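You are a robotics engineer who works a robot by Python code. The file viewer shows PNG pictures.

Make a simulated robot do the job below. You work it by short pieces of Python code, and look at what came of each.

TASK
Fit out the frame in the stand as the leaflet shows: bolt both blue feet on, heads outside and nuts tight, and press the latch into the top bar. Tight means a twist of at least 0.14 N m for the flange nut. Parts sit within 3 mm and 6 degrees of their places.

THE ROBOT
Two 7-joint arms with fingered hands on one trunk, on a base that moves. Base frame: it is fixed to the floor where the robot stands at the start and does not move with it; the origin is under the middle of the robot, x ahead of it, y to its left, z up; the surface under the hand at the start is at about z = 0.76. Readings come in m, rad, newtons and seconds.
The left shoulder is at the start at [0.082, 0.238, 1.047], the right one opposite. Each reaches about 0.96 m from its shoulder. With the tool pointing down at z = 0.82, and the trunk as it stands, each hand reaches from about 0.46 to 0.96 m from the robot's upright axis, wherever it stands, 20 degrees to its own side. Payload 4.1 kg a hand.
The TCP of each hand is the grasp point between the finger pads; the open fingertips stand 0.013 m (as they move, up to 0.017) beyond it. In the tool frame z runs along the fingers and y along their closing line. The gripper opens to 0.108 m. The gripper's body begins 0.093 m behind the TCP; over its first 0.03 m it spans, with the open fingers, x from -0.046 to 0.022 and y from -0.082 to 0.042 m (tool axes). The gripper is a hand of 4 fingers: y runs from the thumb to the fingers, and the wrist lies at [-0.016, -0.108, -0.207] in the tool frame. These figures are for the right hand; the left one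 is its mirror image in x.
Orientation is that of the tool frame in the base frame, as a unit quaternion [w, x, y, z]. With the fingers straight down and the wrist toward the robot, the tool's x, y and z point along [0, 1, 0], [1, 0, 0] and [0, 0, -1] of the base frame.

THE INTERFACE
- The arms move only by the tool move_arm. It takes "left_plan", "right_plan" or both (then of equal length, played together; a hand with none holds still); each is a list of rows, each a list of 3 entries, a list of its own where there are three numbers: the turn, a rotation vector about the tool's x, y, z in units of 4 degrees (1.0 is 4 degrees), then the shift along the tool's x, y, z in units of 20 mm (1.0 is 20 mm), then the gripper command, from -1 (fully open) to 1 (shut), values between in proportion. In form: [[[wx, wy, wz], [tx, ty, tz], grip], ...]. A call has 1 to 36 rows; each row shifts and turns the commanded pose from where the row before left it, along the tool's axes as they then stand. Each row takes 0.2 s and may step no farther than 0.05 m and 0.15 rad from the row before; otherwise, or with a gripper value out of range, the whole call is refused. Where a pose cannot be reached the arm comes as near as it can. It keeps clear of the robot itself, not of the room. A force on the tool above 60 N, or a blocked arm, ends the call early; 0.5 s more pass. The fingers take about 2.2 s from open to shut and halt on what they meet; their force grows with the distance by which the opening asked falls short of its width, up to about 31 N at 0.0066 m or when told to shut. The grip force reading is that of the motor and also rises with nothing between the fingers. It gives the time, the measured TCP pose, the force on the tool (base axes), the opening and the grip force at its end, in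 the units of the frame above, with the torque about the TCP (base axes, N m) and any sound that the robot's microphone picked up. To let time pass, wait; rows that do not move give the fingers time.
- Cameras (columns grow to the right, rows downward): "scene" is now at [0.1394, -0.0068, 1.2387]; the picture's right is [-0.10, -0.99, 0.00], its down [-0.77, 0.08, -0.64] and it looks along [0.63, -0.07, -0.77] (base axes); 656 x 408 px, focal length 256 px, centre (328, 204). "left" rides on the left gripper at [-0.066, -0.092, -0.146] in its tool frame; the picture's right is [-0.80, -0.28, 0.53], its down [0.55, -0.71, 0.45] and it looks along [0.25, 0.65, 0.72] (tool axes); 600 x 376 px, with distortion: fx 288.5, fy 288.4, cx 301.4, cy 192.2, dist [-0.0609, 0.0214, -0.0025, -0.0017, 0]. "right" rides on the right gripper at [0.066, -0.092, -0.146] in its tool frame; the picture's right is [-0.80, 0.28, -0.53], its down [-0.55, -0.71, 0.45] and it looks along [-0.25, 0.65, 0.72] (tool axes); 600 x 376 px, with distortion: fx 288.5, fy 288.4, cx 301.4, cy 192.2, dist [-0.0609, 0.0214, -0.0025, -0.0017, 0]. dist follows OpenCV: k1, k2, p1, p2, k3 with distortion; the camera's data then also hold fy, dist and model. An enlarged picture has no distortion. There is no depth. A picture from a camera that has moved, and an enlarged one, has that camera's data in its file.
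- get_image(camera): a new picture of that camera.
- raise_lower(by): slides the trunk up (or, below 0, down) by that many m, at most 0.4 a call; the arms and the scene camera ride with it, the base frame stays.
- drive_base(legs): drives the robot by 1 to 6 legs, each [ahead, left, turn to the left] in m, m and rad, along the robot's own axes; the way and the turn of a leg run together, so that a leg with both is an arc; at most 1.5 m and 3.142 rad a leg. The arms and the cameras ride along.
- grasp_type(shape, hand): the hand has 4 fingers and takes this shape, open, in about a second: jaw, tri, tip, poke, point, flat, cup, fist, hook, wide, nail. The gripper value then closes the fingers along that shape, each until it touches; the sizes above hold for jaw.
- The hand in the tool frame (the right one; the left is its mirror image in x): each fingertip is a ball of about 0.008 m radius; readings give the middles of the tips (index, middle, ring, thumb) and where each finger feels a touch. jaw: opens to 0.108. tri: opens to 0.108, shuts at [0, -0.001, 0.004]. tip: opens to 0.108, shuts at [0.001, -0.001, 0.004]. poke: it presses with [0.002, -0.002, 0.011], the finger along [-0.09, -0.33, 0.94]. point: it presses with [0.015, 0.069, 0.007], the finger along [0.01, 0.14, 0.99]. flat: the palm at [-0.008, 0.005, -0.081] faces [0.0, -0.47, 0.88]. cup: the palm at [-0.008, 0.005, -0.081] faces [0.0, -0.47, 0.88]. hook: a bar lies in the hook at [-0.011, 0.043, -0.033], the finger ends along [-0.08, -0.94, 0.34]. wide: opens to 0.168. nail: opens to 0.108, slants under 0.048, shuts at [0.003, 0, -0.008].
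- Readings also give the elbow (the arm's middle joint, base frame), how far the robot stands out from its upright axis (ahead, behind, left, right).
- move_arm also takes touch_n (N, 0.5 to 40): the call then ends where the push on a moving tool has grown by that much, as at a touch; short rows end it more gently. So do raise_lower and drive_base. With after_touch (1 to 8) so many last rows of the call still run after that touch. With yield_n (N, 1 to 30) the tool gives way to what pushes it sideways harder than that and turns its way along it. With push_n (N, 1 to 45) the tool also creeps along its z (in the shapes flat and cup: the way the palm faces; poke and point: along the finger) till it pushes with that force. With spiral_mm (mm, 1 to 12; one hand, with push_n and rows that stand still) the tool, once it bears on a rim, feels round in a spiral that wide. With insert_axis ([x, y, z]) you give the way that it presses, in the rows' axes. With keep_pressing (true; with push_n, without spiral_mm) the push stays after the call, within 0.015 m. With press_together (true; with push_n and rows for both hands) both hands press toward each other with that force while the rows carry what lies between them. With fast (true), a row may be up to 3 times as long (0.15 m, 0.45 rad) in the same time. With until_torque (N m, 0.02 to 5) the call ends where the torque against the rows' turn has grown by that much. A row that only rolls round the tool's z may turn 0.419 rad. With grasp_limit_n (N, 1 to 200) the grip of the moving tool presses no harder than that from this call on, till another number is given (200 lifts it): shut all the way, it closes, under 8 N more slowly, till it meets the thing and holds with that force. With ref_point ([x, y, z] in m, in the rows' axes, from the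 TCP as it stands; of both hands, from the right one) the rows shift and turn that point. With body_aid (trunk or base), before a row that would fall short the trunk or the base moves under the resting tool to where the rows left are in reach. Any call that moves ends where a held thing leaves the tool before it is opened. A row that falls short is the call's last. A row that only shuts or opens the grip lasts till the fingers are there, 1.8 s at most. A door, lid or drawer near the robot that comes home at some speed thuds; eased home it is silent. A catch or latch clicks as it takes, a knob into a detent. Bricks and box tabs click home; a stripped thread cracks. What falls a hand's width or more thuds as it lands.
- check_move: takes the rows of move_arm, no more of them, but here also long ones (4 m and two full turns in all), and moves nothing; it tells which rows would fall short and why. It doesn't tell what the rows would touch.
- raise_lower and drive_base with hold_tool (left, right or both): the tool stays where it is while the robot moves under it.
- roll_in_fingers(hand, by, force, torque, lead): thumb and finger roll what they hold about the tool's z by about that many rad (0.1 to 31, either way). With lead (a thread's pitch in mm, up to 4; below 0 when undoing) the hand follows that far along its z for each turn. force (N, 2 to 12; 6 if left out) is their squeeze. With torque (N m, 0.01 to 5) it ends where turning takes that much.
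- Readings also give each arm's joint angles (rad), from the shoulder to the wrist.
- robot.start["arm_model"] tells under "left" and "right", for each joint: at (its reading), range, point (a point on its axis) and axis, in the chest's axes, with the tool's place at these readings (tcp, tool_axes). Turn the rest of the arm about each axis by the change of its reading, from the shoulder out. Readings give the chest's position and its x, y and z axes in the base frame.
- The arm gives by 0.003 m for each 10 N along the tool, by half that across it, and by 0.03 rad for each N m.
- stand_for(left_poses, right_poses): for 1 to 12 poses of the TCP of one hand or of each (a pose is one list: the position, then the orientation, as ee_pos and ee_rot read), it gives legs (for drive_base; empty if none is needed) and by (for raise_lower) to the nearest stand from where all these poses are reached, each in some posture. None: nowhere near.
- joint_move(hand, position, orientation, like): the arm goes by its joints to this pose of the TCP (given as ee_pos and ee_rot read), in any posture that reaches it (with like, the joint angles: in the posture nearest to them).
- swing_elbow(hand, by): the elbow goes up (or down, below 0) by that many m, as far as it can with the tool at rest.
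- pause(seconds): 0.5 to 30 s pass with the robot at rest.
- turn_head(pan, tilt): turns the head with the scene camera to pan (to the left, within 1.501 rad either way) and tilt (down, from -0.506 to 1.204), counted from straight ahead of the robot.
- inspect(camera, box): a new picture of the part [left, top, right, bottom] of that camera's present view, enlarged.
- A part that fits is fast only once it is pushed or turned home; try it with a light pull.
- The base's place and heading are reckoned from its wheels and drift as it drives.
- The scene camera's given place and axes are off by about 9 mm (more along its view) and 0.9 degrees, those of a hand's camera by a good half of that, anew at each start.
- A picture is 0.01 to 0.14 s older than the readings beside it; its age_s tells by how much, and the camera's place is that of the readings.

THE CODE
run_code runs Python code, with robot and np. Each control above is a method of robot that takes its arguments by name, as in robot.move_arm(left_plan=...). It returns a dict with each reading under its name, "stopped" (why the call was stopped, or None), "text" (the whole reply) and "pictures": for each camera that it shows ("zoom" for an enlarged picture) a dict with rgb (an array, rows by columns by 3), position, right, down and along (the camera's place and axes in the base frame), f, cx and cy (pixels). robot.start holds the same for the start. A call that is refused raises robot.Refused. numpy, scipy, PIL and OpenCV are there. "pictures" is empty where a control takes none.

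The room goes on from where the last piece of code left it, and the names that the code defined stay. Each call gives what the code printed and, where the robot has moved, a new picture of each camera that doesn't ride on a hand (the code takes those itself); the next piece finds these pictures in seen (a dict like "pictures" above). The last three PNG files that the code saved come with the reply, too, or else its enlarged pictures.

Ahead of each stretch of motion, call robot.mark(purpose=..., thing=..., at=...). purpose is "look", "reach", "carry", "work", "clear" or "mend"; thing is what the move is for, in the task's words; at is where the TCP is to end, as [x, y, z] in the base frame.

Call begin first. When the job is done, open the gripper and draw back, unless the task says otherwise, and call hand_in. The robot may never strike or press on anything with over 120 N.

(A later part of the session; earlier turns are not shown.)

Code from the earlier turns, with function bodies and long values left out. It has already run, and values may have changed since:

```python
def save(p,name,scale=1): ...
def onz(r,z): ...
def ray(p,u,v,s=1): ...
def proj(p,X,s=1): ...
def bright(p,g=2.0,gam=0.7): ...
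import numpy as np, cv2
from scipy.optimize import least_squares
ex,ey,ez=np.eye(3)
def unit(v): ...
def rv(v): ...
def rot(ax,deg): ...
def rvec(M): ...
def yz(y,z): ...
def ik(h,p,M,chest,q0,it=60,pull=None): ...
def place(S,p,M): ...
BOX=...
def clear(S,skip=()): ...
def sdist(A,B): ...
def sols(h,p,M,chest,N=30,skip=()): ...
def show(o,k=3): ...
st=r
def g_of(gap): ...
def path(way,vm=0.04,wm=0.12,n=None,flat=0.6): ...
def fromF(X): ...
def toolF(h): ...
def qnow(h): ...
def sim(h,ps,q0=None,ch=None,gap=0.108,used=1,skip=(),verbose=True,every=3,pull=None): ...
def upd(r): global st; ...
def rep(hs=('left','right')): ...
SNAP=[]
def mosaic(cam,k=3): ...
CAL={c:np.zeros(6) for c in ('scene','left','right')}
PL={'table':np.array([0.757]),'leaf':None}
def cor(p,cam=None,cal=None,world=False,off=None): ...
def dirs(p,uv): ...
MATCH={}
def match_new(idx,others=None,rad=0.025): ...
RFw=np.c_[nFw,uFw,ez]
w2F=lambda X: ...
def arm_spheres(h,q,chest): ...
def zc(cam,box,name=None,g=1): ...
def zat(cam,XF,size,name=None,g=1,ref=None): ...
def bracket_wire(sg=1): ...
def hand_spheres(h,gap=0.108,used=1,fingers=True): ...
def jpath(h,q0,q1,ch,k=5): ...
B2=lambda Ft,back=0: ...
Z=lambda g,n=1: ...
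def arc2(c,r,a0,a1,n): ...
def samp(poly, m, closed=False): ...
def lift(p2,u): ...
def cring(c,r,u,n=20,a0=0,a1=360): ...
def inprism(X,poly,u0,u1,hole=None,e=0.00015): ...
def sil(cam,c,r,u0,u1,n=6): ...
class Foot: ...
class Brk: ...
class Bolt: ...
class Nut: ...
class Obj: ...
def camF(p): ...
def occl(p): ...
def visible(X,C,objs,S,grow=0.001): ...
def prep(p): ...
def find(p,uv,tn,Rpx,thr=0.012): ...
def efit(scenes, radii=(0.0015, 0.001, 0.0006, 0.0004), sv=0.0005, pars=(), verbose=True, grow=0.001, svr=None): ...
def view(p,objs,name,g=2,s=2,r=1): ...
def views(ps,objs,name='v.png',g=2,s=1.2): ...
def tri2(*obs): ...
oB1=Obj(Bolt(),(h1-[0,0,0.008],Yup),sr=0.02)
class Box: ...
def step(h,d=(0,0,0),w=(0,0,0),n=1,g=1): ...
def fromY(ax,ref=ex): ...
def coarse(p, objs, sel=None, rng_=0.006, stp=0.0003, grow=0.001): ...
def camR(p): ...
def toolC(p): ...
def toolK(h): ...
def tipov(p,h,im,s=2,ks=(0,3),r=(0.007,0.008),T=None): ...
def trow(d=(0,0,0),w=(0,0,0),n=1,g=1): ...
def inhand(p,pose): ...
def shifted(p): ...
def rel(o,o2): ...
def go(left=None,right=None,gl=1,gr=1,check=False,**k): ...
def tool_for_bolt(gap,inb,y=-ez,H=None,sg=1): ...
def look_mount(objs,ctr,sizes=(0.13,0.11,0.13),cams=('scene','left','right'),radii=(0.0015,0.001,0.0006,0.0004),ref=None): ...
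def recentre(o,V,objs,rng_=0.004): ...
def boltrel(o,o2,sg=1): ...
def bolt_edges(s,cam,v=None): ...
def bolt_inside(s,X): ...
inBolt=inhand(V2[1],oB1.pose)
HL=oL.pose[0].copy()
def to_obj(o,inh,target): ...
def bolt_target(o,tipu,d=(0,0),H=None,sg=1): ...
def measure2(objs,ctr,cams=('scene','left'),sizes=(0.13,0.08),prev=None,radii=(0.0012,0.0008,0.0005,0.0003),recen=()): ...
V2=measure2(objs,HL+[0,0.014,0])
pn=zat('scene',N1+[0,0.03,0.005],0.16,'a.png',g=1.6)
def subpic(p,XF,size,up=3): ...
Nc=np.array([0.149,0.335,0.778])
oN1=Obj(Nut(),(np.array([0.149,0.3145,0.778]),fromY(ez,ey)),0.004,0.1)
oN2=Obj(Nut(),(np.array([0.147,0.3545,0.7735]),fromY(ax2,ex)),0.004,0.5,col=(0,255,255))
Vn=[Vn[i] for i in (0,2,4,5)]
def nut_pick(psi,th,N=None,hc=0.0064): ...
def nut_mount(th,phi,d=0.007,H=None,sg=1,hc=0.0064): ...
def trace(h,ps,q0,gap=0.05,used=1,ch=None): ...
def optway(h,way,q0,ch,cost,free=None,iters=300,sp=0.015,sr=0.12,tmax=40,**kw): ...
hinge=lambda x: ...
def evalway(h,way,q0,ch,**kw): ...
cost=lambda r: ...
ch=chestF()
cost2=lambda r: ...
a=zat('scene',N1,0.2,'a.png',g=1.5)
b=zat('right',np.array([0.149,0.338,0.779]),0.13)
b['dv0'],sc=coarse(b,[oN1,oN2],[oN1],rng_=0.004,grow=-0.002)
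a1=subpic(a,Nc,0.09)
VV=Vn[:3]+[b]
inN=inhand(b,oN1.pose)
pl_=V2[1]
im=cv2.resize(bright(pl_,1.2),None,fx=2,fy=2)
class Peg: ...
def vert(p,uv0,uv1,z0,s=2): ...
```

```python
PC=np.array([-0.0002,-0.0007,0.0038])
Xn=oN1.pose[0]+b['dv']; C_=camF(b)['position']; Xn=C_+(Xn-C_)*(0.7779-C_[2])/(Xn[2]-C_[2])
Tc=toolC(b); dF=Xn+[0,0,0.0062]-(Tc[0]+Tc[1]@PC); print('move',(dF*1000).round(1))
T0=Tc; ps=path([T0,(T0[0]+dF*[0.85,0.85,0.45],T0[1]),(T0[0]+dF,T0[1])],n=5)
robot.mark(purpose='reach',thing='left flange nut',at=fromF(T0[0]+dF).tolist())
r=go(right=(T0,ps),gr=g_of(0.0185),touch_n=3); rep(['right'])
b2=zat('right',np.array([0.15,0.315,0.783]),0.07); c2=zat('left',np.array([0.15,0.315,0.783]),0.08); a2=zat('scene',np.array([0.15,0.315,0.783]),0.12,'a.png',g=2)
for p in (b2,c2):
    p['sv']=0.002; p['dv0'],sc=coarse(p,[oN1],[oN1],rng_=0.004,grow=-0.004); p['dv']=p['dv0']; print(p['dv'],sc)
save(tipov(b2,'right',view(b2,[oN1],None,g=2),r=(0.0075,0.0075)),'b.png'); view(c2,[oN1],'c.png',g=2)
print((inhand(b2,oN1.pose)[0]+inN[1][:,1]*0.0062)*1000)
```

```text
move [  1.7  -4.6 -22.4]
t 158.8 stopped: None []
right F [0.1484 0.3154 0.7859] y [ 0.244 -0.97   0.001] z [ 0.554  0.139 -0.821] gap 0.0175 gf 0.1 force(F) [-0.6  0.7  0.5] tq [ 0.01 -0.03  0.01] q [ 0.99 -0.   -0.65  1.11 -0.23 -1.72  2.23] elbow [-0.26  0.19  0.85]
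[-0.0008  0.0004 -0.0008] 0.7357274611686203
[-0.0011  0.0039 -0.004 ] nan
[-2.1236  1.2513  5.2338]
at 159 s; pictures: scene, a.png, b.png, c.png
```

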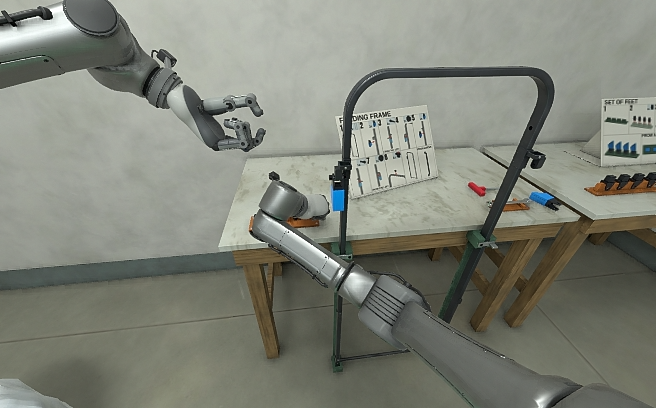

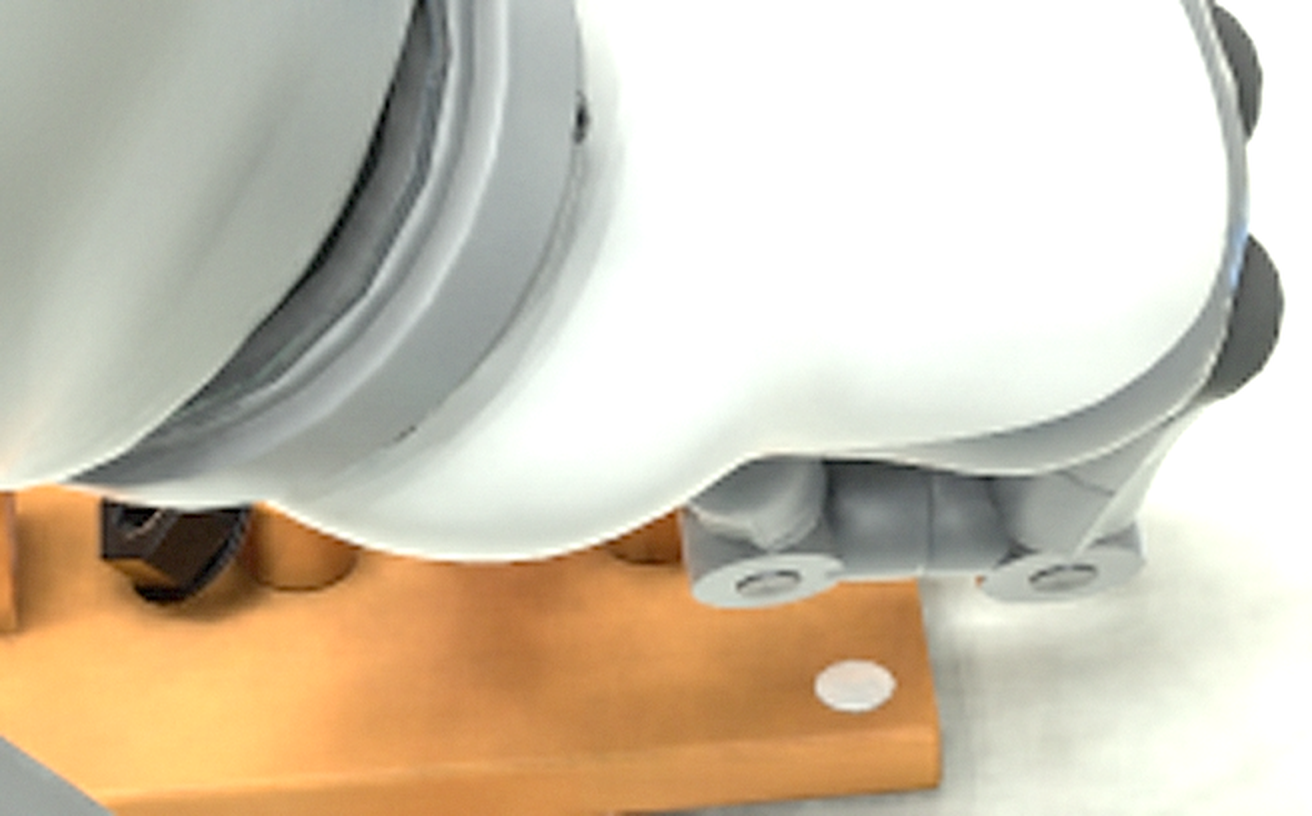

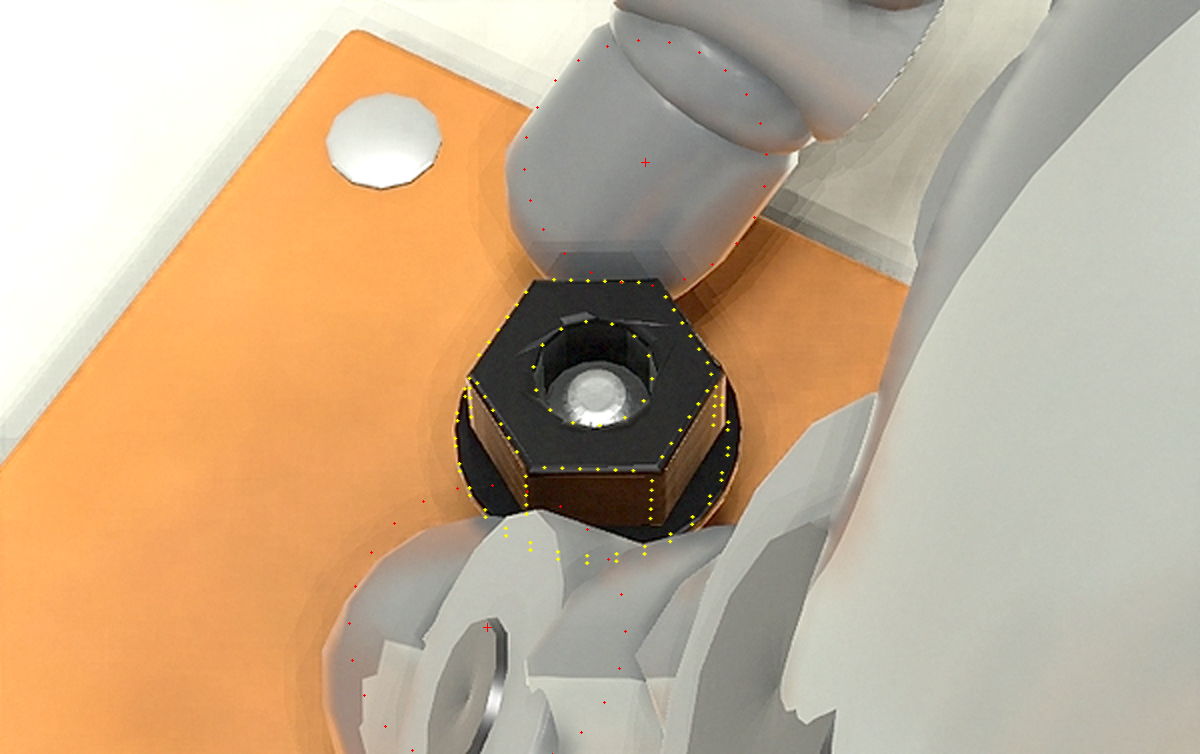

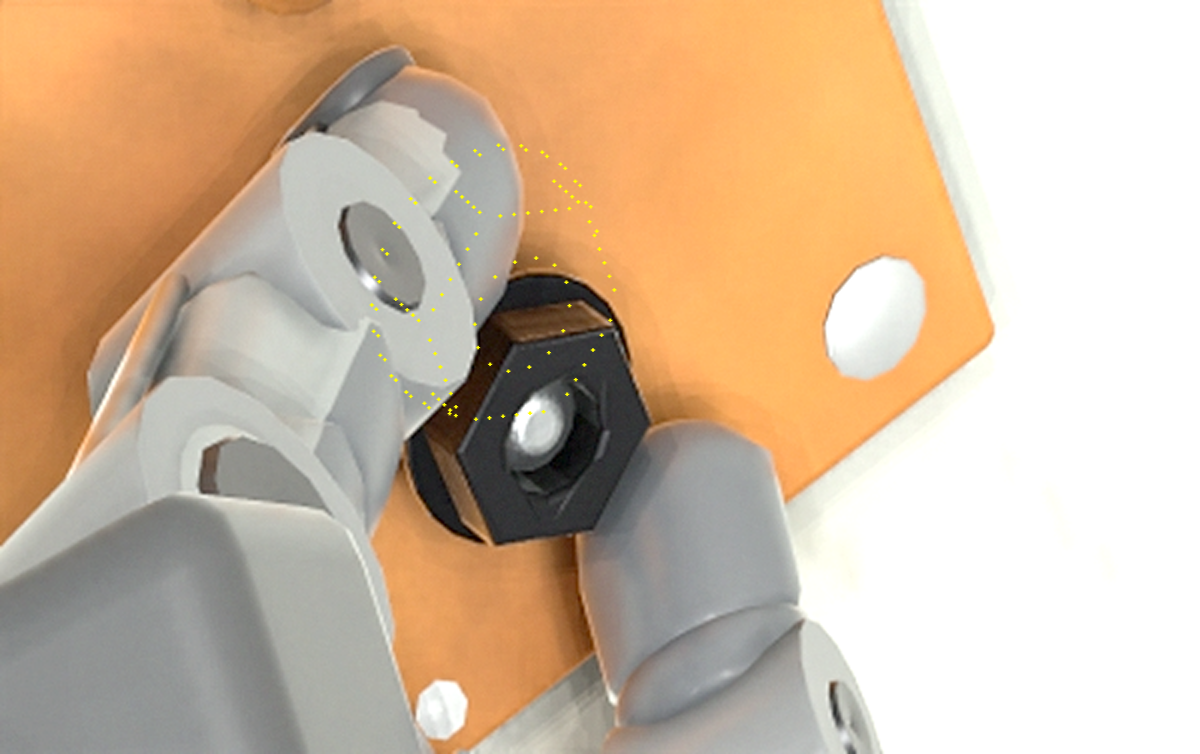

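```python
def camoff(cam,others=(0,1,4,6,7,9,10),rad=0.01):
    SNAP.append(mosaic(cam)); i=len(SNAP)-1
    import io,contextlib
    with contextlib.redirect_stdout(io.StringIO()): match_new([i],list(others),rad=rad)
    ks=[k for k in MATCH if k[0]==i and k[2]=='table']; z=PL['table'][0]; pa=cor(SNAP[i],world=True)
    D=np.vstack([dirs(pa,MATCH[k][:,:2])@np.array([pa['right'],pa['down'],pa['along']]) for k in ks]); X=np.vstack([[onz(ray(cor(SNAP[k[1]],world=True),*r_[2:]),z) for r_ in MATCH[k]] for k in ks])
    def f(x):
        o=pa['position']+x; return ((o+D*((z-o[2])/D[:,2])[:,None]-X)[:,:2]).ravel()*1000
    s=least_squares(f,np.zeros(3),x_scale=0.001,loss='soft_l1',f_scale=0.5)
    for k in [k for k in MATCH if k[0]==i]: del MATCH[k]
    SNAP.pop(); print('camoff',cam,len(X),(s.x@RFw*1000).round(2),s.fun.std().round(2)); return s.x@RFw
for k in [k for k in MATCH if k[0]==13]: del MATCH[k]
SNAP.pop()
off=camoff('right')
Nut.par.update(af=13.0,h=7.8,rf=8.5,tf=1.0,rb=3.5)
oN1.pose=(np.array([0.1507,0.3148,0.7772]),oN1.pose[1]); b2['sv']=0.003; b2['dv0']=b2['dv']; oN1.sp=0.0002
efit([([b2],[oN1])],radii=(0.0008,0.0005,0.0003),grow=-0.004,pars=[(Nut,['h','rf','rb'])]); view(b2,[oN1],'b.png',g=2)
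Xt=oN1.pose[0]+b2['dv']+oN1.pose[1][:,1]*Nut.par['h']/1000; C_=camF(b2)['position']; print('top by size',Xt, 'by table',0.7850-off[2])
Xt=C_+(Xt-C_)*(0.7850-off[2]-C_[2])/(Xt[2]-C_[2]); Tc=toolC(b2); print('pinch point in tool',(Tc[1].T@(Xt-[0,0,0.0018]-Tc[0])*1000).round(2),'inBolt',inBolt[0])
```

```text
camoff right 343 [ 1.99 -2.27 -2.  ] 0.72
Nut pos [0.1507 0.3148 0.7772] d [-0.01  0.01  0.  ] rot [0.59 2.45 0.35] +- [1.21 1.06 1.09] n [77]
views [[-1.39, 1.38, 0.93]] {'h': 6.65, 'rf': 8.5, 'rb': 3.56}
top by size [0.1494 0.3161 0.7848] by table 0.7870007947070521
pinch point in tool [-1.19 -0.75  2.39] inBolt [-0.002  -0.0011  0.0047]
at 159 s; pictures: b.png
```

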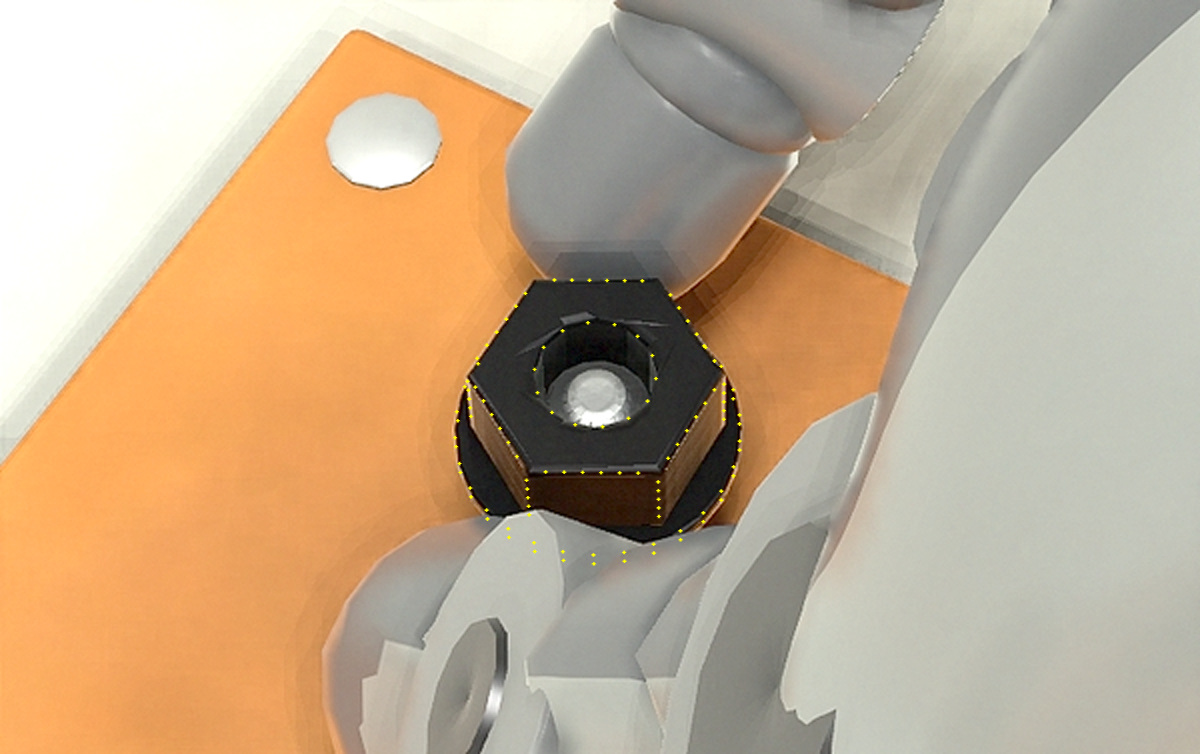

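```python
Nut.par.update(af=13.0,h=7.0,rf=8.5,tf=1.2,rb=3.55); oN1.pose=(np.array([0.1507,0.3148,0.778]),oN1.pose[1])
M=toolF('right')[1]; hd=unit(np.cross(ez,M[:,1]))
upd(robot.move_arm(right_plan=step('right',-0.0018*hd+0.0004*M[:,1],g=g_of(0.0185))+Z(1,1),grasp_limit_n=7)); rep(['right']); print(st['right_fingertips'])
b2=zat('right',np.array([0.15,0.315,0.783]),0.07,'b.png',g=2); c2=zat('left',np.array([0.15,0.315,0.783]),0.08,'c.png',g=2)
```

```text
t 160.0 stopped: None [('right_touch', [[0.0011, 0.0062, 0.0045], None, None, [-0.0002, -0.008, 0.004]])]
right F [0.1473 0.3151 0.7879] y [ 0.244 -0.97   0.003] z [ 0.554  0.137 -0.821] gap 0.0096 gf 7.4 force(F) [0.5 1.2 1.6] tq [-0.01  0.03  0.01] q [ 0.99  0.   -0.64  1.12 -0.23 -1.72  2.22] elbow [-0.26  0.19  0.85]
[[0.0013, 0.0109, 0.0044], [-0.0103, -0.0039, -0.0554], [-0.0271, -0.0075, -0.0644], [-0.0005, -0.0149, 0.0032]]
at 160 s; pictures: scene, b.png, c.png
```

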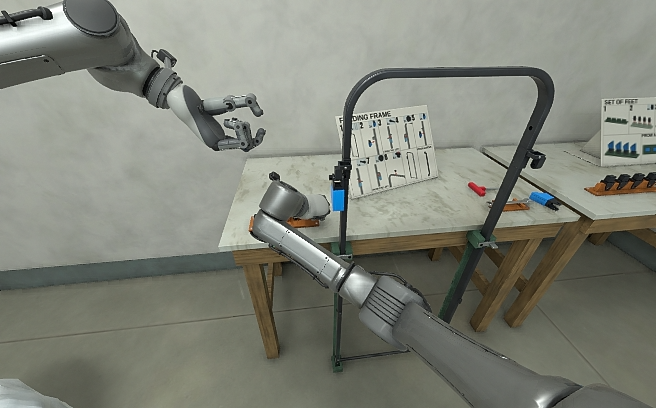

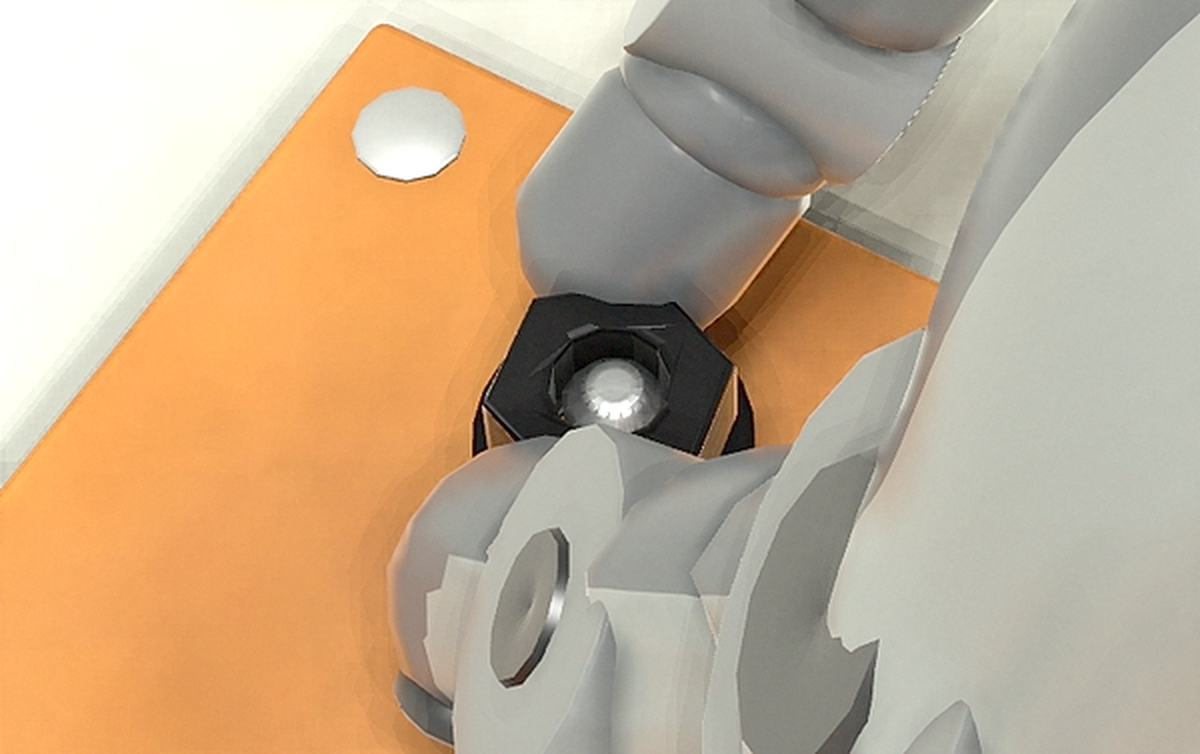

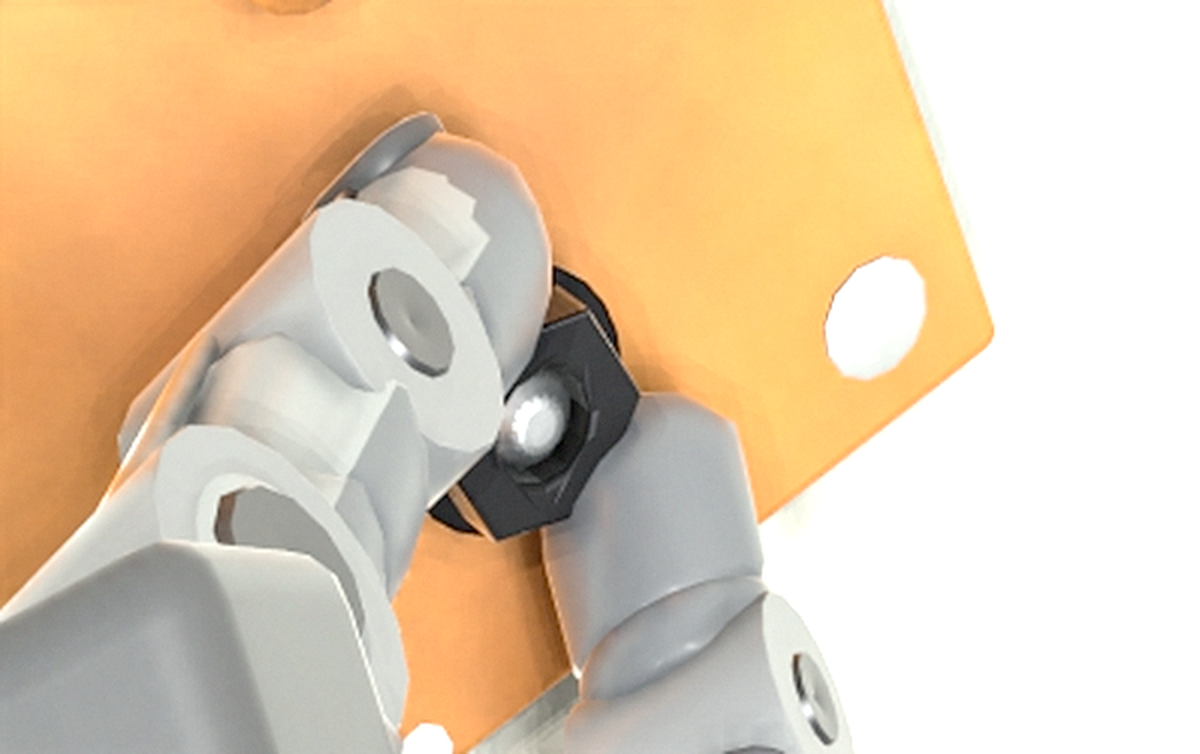

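```python
robot.mark(purpose='carry',thing='left flange nut',at=fromF(nut_mount(35,12)[0]).tolist())
upd(robot.move_arm(right_plan=step('right',[0,0,0.006],n=2)+step('right',[0,0.001,0.014],n=2))); rep(['right']); print(st['right_fingertips'])
X=toolF('right'); X=X[0]+X[1]@PC
b2=zat('right',X,0.07,'b.png',g=2); c2=zat('left',X,0.08,'c.png',g=2); a2=zat('scene',X,0.1,'a.png',g=2)
```

```text
t 161.3 stopped: None [('right_touch', [[0.0011, 0.0053, 0.0055], None, None, [-0.0004, -0.0084, 0.0043]])]
right F [0.1463 0.316  0.8072] y [ 0.244 -0.97   0.001] z [ 0.554  0.139 -0.821] gap 0.0092 gf 7.0 force(F) [-0.2 -0.2  0. ] tq [ 0.   -0.04  0.  ] q [ 1.01  0.   -0.62  1.14 -0.23 -1.75  2.2 ] elbow [-0.26  0.19  0.85]
[[0.0005, 0.0112, 0.0055], [-0.0096, -0.0023, -0.0633], [-0.0269, -0.0051, -0.0713], [-0.0005, -0.0149, 0.0032]]
at 161 s; pictures: scene, b.png, c.png, a.png
```

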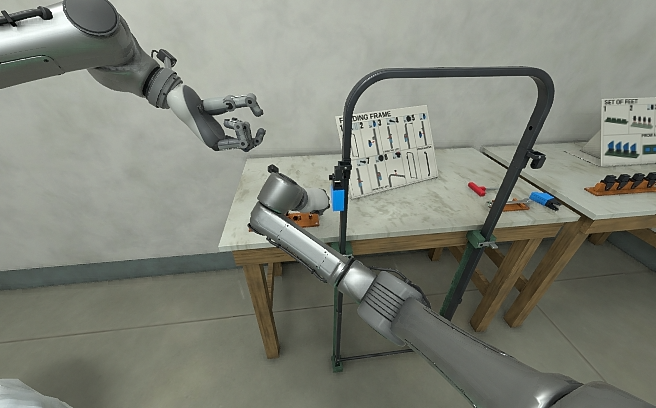

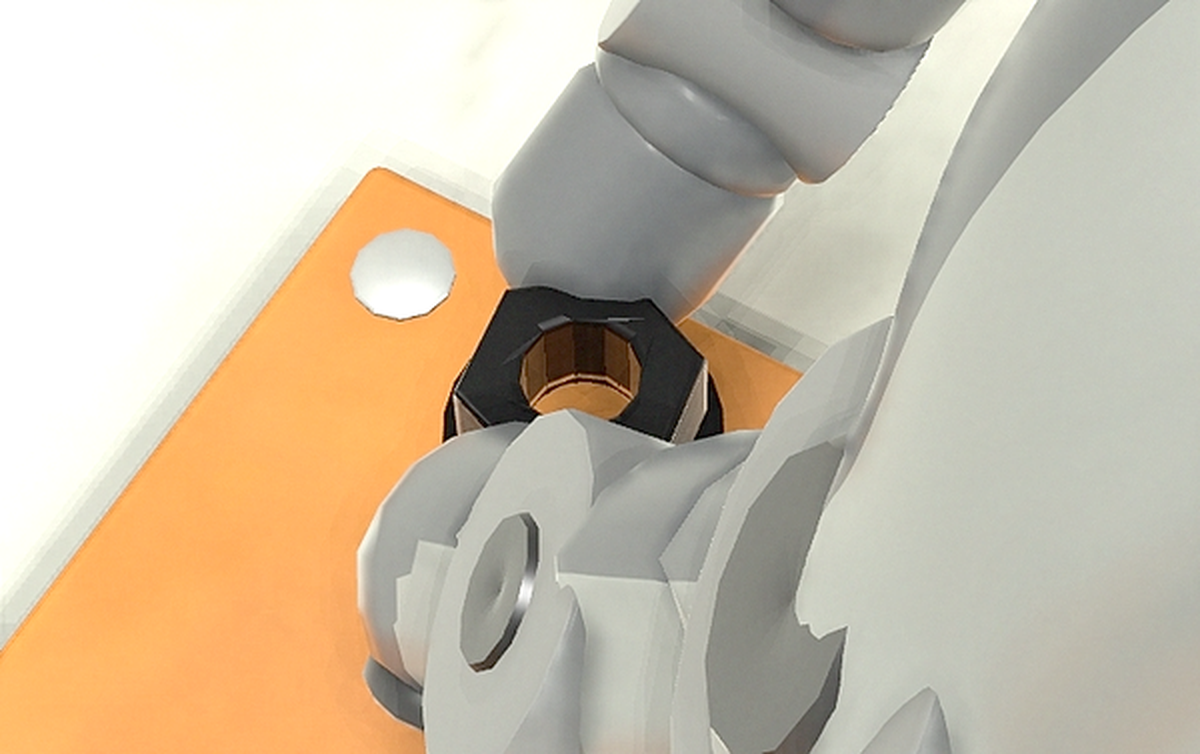

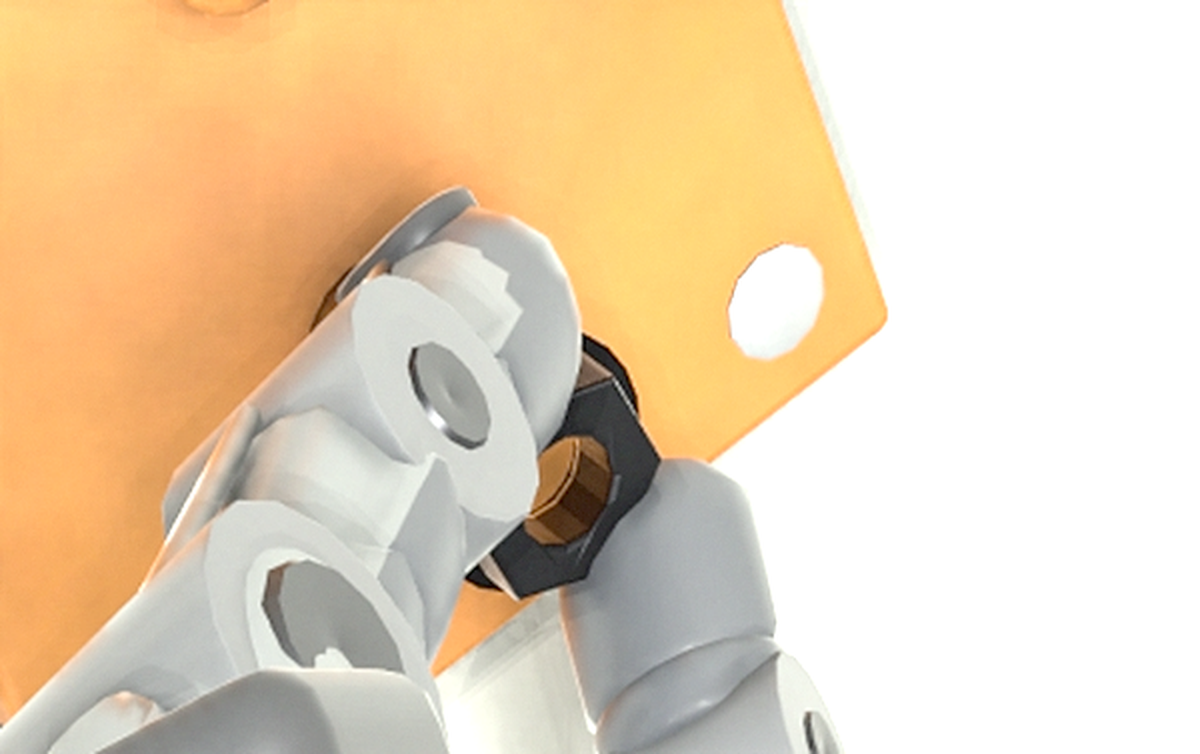

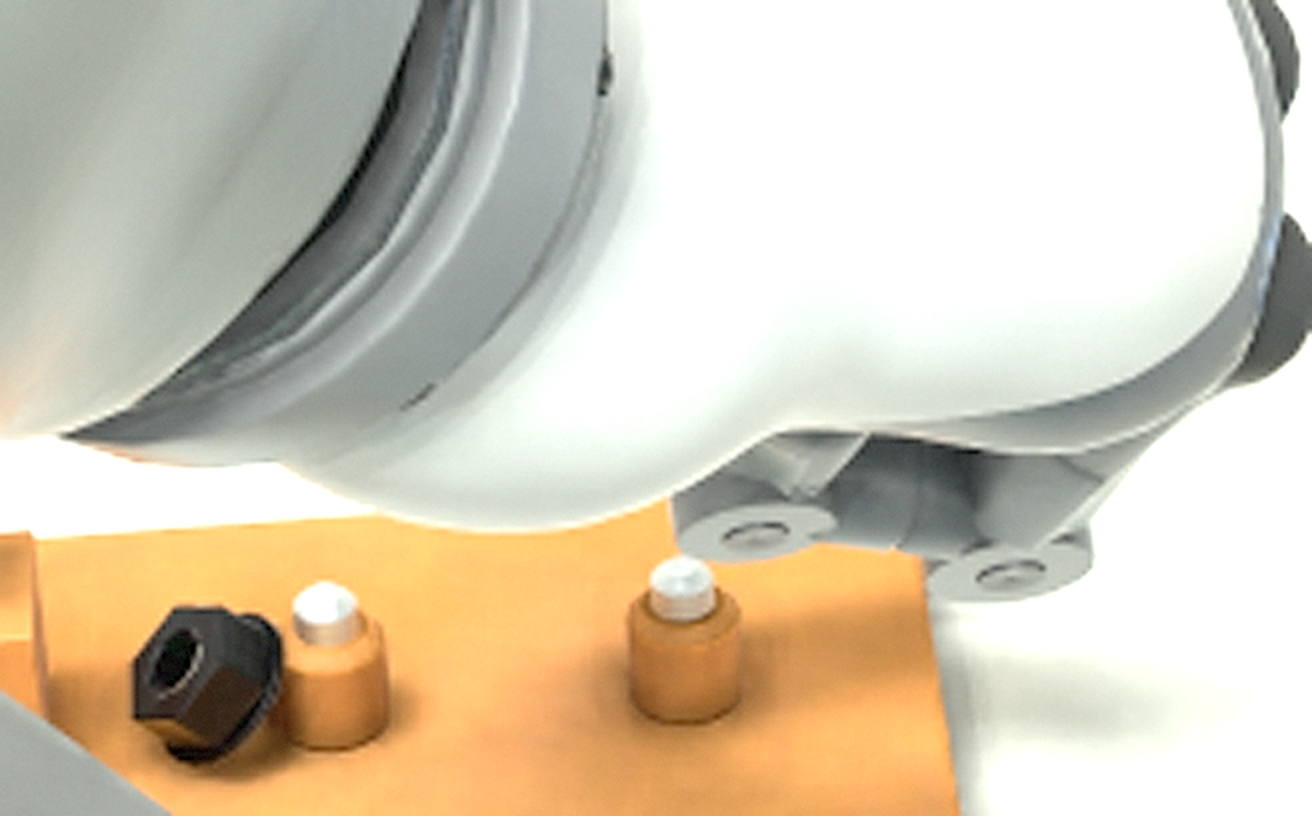

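```python
Tc=toolC(b2); ax=ez
oN1.pose=(Tc[0]+Tc[1]@np.array([0.0,-0.0012,0.004])-ax*0.0058,rot(ez,8)@oN1.pose[1]); oN1.sp=0.002; oN1.sr=0.08
b2['sv']=0.0003; c2['sv']=0.003
d,sc=coarse(b2,[oN1],[oN1],rng_=0.003,grow=-0.005); oN1.pose=(oN1.pose[0]+d,oN1.pose[1]); print(d,sc)
efit([([b2],[oN1])],radii=(0.0008,0.0005,0.0003),grow=-0.004); view(b2,[oN1],'b.png',g=2)
inN=inhand(b2,oN1.pose); print('nut in hand',(inN[0]*1000).round(1),inN[1][:,1].round(3),(1000*(inN[0]+inN[1][:,1]*0.006)).round(1))
BOX['footL']=([-0.021,0.239,0.910],[0.024,0.275,1.008])
Tm=nut_mount(35,14,d=0.0075); Tm0=(Tm[0]+[-0.012,-0.014,-0.004],Tm[1])
qm,e=ik('right',*Tm0,ch,np.array([0.74,0.85,-0.27,1.85,1.35,-1.14,2.75]),it=100); print(qm.round(2),e)
show(sols('right',*Tm0,ch,N=30),8)
for T in jpath('right',qnow('right'),qm,ch,7): print(T[0].round(3),T[1][:,1].round(2),T[1][:,2].round(2),clear(place(hand_spheres('right',0.01),*T)))
```

```text
[-0.0003  0.0006 -0.0006] 0.5346368375010105
Nut pos [0.1485 0.3186 0.7979] d [-0.15  0.1  -0.29] rot [ 0.91 -0.18  0.46] +- [1.68 1.42 2.4 ] n [42]
views [[-0.0, 0.0, -0.01]] {}
nut in hand [-4.1 -2.   9.3] [ 0.571  0.032 -0.82 ] [-0.6 -1.8  4.4]
[ 0.6   0.41 -0.01  2.26  0.97 -1.6   2.94] 2.800248649211015e-06
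   [ 0.7   0.96 -0.32  1.89 -1.76  1.   -0.33] m 0.62 (0.141, 'bar') body 0.34 elbow [-0.36 -0.17  0.91]
   [ 0.67  0.87 -0.22  1.89 -1.81  1.1  -0.36] m 0.62 (0.143, 'bar') body 0.32 elbow [-0.36 -0.15  0.88]
   [ 0.74  1.03 -0.41  1.89 -1.72  0.91 -0.31] m 0.62 (0.14, 'bar') body 0.35 elbow [-0.36 -0.18  0.93]
   [ 0.82  1.14 -0.56  1.9  -1.65  0.78 -0.29] m 0.62 (0.138, 'bar') body 0.36 elbow [-0.37 -0.2   0.97]
   [ 1.02  1.29 -0.9   1.91 -1.54  0.56 -0.28] m 0.61 (0.138, 'bar') body 0.36 elbow [-0.37 -0.21  1.04]
   [ 1.51  1.39 -1.62  1.93 -1.2   0.2  -0.47] m 0.58 (0.143, 'brL') body 0.36 elbow [-0.37 -0.2   1.14]
   [ 1.63  1.39 -1.81  1.95 -0.96  0.1  -0.7 ] m 0.56 (0.143, 'brL') body 0.35 elbow [-0.37 -0.19  1.16]
   [ 1.66  1.39 -1.87  1.97 -0.83  0.06 -0.82] m 0.54 (0.143, 'brL') body 0.34 elbow [-0.37 -0.19  1.17]
[0.142 0.313 0.811] [ 0.25 -0.97  0.  ] [ 0.56  0.14 -0.82] (0.02, 'footL')
[0.139 0.302 0.81 ] [ 0.21 -0.92 -0.32] [ 0.56  0.39 -0.73] (-0.015, 'footL')
[0.13  0.288 0.828] [ 0.18 -0.78 -0.59] [ 0.58  0.57 -0.58] (-0.056, 'footL')
[0.113 0.269 0.86 ] [ 0.18 -0.59 -0.79] [ 0.6   0.7  -0.39] (-0.018, 'brL')
[0.084 0.248 0.902] [ 0.19 -0.37 -0.91] [ 0.61  0.77 -0.19] (-0.015, 'legL')
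[0.043 0.226 0.948] [ 0.22 -0.17 -0.96] [ 0.59  0.8  -0.01] (-0.016, 'legL')
[-0.014  0.21   0.991] [ 0.24 -0.   -0.97] [0.56 0.82 0.14] (0.003, 'brL')
at 161 s; pictures: b.png
```

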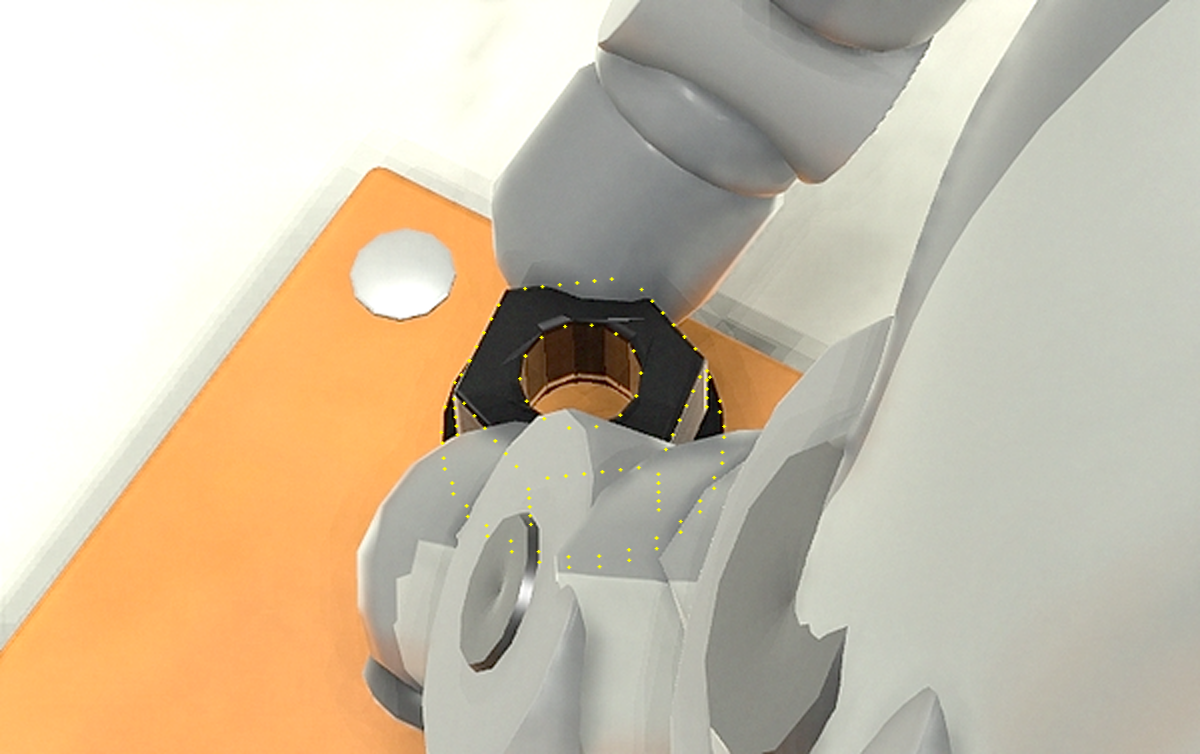

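```python
TR2=toolC(b2); q2=qnow('right'); J=jpath('right',q2,qm,ch,7)
SL=np.vstack([arm_spheres('left',qnow('left'),ch),place(hand_spheres('left',0.05),*toolF('left'))])
Tm0=(Tm[0]+[-0.022,-0.016,-0.005],Tm[1])
def ramp(C,top=0.03,e0=0.018,e1=0.008,sl=0.005):
    i=np.arange(len(C)); return np.maximum(0,np.minimum(top,np.minimum(e0+sl*i,e1+sl*i[::-1]))-C).max()
cost3=lambda r:r['L']*6+r['T']*0.05+r['tr']*0.2+10*hinge(0.15-r['m'])+60*hinge(0.035-r['ca'])+90*ramp(r['C'])+30*hinge(0.09-r['b'])+300*r['er']+80*hinge(0.025-r['co'])
w0=[TR2,(np.array([0.085,0.345,0.835]),J[0][1]),(np.array([-0.02,0.33,0.865]),J[2][1]),(np.array([-0.06,0.25,0.94]),J[5][1]),Tm0]
wayR=optway('right',w0,q2,ch,cost3,iters=2500,gap=0.012,tmax=55,sp=0.008,sr=0.08,others=SL,k=1.2)
for w in wayR: print(w[0].round(3),w[1][:,1].round(2),w[1][:,2].round(2))
psR=path(wayR,vm=0.03,wm=0.13,flat=0.7); qq=sim('right',psR,q0=q2,gap=0.012,every=2)
```

```text
iters 682 cost 3.83 {'q': [0.642, 0.139, 0.172, 2.28, 0.847, -1.867, 2.776], 'm': 0.136, 'ca': 0.065, 'ch': 0.009, 'b': 0.111, 'er': 0.0, 'tr': 2.373, 'T': 15.318, 'co': 0.056, 'L': 0.399}
[0.147 0.316 0.808] [ 0.24 -0.97  0.  ] [ 0.55  0.13 -0.82]
[0.054 0.363 0.836] [ 0.14 -0.96 -0.25] [ 0.76  0.27 -0.59]
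[-0.046  0.34   0.897] [ 0.32 -0.74 -0.59] [ 0.85  0.5  -0.17]
[-0.063  0.285  0.944] [ 0.48 -0.13 -0.87] [0.43 0.9  0.1 ]
[-0.024  0.208  0.99 ] [ 0.24  0.   -0.97] [0.56 0.82 0.14]
0 [0.141 0.321 0.809] [ 1.01 -0.01 -0.63  1.14 -0.24 -1.75  2.23] e0.000 m0.26 (0.05, 'footL') (0.016, 'nut2') b0.20 [-0.26  0.19  0.85]
2 [0.106 0.345 0.817] [ 0.92 -0.05 -0.63  1.29 -0.32 -1.81  2.34] e0.000 m0.20 (0.068, 'footL') (0.024, 'footL') b0.18 [-0.28  0.2   0.82]
4 [0.059 0.363 0.834] [ 0.81 -0.09 -0.65  1.5  -0.43 -1.85  2.48] e0.000 m0.15 (0.093, 'footL') (0.031, 'footL') b0.16 [-0.31  0.2   0.79]
6 [0.008 0.358 0.858] [ 0.66 -0.1  -0.68  1.76 -0.54 -1.84  2.59] e0.000 m0.16 (0.121, 'footL') (0.031, 'footL') b0.13 [-0.35  0.2   0.75]
8 [-0.037  0.345  0.888] [ 0.53 -0.08 -0.7   2.01 -0.57 -1.78  2.66] e0.000 m0.23 (0.153, 'footL') (0.044, 'footL') b0.11 [-0.38  0.18  0.72]
10 [-0.051  0.332  0.907] [ 0.45 -0.04 -0.63  2.2  -0.39 -1.65  2.63] e0.000 m0.31 (0.156, 'footL') (0.038, 'footL') b0.11 [-0.41  0.16  0.71]
12 [-0.058  0.318  0.921] [ 0.42  0.02 -0.44  2.34  0.01 -1.58  2.53] e0.000 m0.18 (0.147, 'footL') (0.03, 'footL') b0.12 [-0.41  0.13  0.7 ]
14 [-0.062  0.299  0.935] [ 0.44  0.08 -0.22  2.38  0.45 -1.62  2.48] e0.000 m0.13 (0.137, 'footL') (0.025, 'footL') b0.14 [-0.4   0.1   0.71]
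16 [-0.06   0.271  0.954] [ 0.49  0.1  -0.04  2.37  0.69 -1.71  2.56] e0.000 m0.14 (0.142, 'footL') (0.023, 'footL') b0.15 [-0.38  0.09  0.72]
18 [-0.037  0.23   0.978] [ 0.59  0.12  0.1   2.32  0.8  -1.82  2.71] e0.000 m0.19 (0.147, 'brL') (0.004, 'footL') b0.17 [-0.35  0.08  0.74]
20 [-0.024  0.208  0.99 ] [ 0.64  0.14  0.17  2.28  0.85 -1.86  2.78] e0.000 m0.15 (0.152, 'brL') (0.009, 'brL') b0.19 [-0.33  0.08  0.76]
right rows 21 min margin 0.13 arm (0.05, 'footL') hand (0.004, 'footL') err 0.0002
at 161 s; pictures: none, as the robot has not moved
```

```python
wayR=[wayR[0],wayR[1],wayR[2],(np.array([-0.068,0.285,0.944]),wayR[3][1]),(np.array([-0.052,0.225,0.978]),Tm0[1]@rv(0.3*rvec(Tm0[1].T@wayR[3][1]))),Tm0]
psR=path(wayR,vm=0.03,wm=0.13,flat=0.7); qq=sim('right',psR,q0=q2,gap=0.012,every=4)
pl_=zc('left',[250,150,350,213]); TL2=toolC(pl_)
Hb=oB1.pose[0].copy()
for roll in (-40,-20,0,20,40):
    T=(np.array([Hb[0],0.267,Hb[2]]),yz(-ez,-ey)@rot(ez,roll)); qa=sim('left',path([TL2,(T[0]+[0,0.02,0],yz(-ez,-ey)),T]),every=999,verbose=False,skip=('footL','brL')); print(roll,qa.round(2))
TLq=(np.array([Hb[0],0.286,Hb[2]])-yz(-ez,-ey)@np.array([-0.0007,-0.0005,0]),yz(-ez,-ey))
n=len(psR); k=9
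psL=[TL2]*k+path([TL2,(TLq[0]+[-0.002,0.03,0.02],TLq[1]),TLq],n=n+3-k); psR2=psR+[psR[-1]]*3
SRr,_=trace('right',psR2,q2,0.012); SLl,_=trace('left',psL,qnow('left'),0.04); print([round(float(sdist(a_,b_)),3) for a_,b_ in zip(SRr,SLl)])
```

```text
0 [0.141 0.321 0.809] [ 1.01 -0.01 -0.63  1.14 -0.24 -1.75  2.23] e0.000 m0.26 (0.05, 'footL') (0.016, 'nut2') b0.20 [-0.26  0.19  0.85]
4 [0.058 0.363 0.834] [ 0.8  -0.09 -0.65  1.51 -0.44 -1.85  2.49] e0.000 m0.15 (0.093, 'footL') (0.031, 'footL') b0.16 [-0.31  0.2   0.79]
8 [-0.038  0.345  0.889] [ 0.52 -0.08 -0.7   2.02 -0.57 -1.77  2.66] e0.000 m0.24 (0.154, 'footL') (0.043, 'footL') b0.11 [-0.39  0.18  0.72]
12 [-0.063  0.317  0.922] [ 0.41  0.03 -0.43  2.36  0.06 -1.59  2.52] e0.000 m0.16 (0.148, 'footL') (0.032, 'footL') b0.12 [-0.41  0.13  0.7 ]
16 [-0.064  0.26   0.958] [ 0.5   0.1  -0.01  2.4   0.72 -1.75  2.59] e0.000 m0.12 (0.152, 'footL') (0.028, 'footL') b0.15 [-0.38  0.09  0.72]
20 [-0.024  0.208  0.99 ] [ 0.64  0.15  0.17  2.28  0.85 -1.86  2.78] e0.000 m0.15 (0.152, 'brL') (0.009, 'brL') b0.19 [-0.33  0.08  0.76]
right rows 21 min margin 0.12 arm (0.05, 'footL') hand (0.009, 'brL') err 0.0001
left rows 13 min margin 0.17 arm (0.123, 'footL') hand (0.014, 'legL') err 0.0001
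-40 [ 1.57  0.71 -1.24  1.29  2.69 -1.21  2.68]
left rows 10 min margin 0.36 arm (0.126, 'footL') hand (0.015, 'legL') err 0.0000
-20 [ 1.6   0.8  -1.29  1.5   2.51 -0.97  2.56]
left rows 7 min margin 0.40 arm (0.125, 'footL') hand (0.018, 'legL') err 0.0000
0 [ 1.64  0.87 -1.38  1.71  2.28 -0.69  2.5 ]
left rows 10 min margin 0.40 arm (0.123, 'footL') hand (0.015, 'legL') err 0.0001
20 [ 1.75  0.92 -1.61  1.89  1.93 -0.33  2.58]
left rows 13 min margin 0.22 arm (0.122, 'footL') hand (0.014, 'legL') err 0.0001
40 [ 2.24  0.68 -2.35  1.98  2.14  0.42  2.39]
[0.073, 0.071, 0.074, 0.063, 0.057, 0.064, 0.08, 0.107, 0.138, 0.162, 0.169, 0.155, 0.14, 0.126, 0.113, 0.102, 0.096, 0.098, 0.096, 0.089, 0.079, 0.069, 0.062, 0.059]
at 161 s; pictures: 413_zoom.png
```

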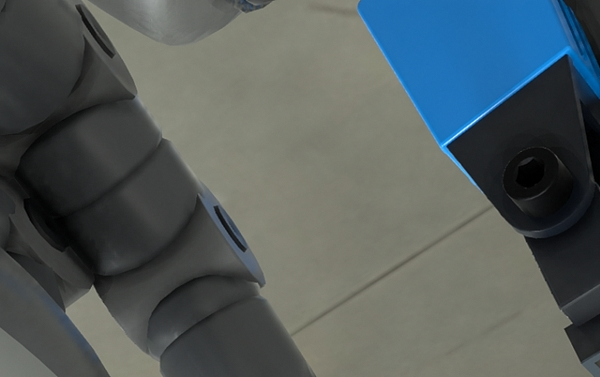

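```python
robot.mark(purpose='carry',thing='left flange nut',at=fromF(Tm0[0]).tolist())
r=go(left=(TL2,psL),right=(TR2,psR2),gl=g_of(0.022),gr=1,check=True); rep()
ctr=HL+[-0.005,-0.008,0]
a=zat('scene',ctr,0.15,'a.png',g=2); b=zat('left',ctr+[0,0.015,0],0.11,'b.png',g=2); c=zat('right',ctr+[-0.005,-0.015,0],0.11,'c.png',g=2)
```

```text
every row is in reach
t 167.3 stopped: None [('right_touch', [[0.001, 0.006, 0.0052], None, None, [-0.0004, -0.0078, 0.0039]])]
left F [0.0006 0.2862 0.9943] y [ 0.002 -0.001 -1.   ] z [-0.006 -1.     0.001] gap 0.0219 gf 0.0 force(F) [ 0.2  0.3 -0.3] tq [0.   0.   0.01] q [ 1.62  0.92 -1.36  1.74  2.29 -0.71  2.48] elbow [-0.23  0.76  1.14]
right F [-0.0251  0.2076  0.988 ] y [ 0.241  0.002 -0.971] z [0.56  0.816 0.141] gap 0.0081 gf 7.0 force(F) [-0.  -0.9  0.2] tq [ 0.02 -0.02 -0.02] q [ 0.59  0.28  0.09  2.31  0.92 -1.74  2.88] elbow [-0.34  0.02  0.76]
at 167 s; pictures: scene, a.png, b.png, c.png
```

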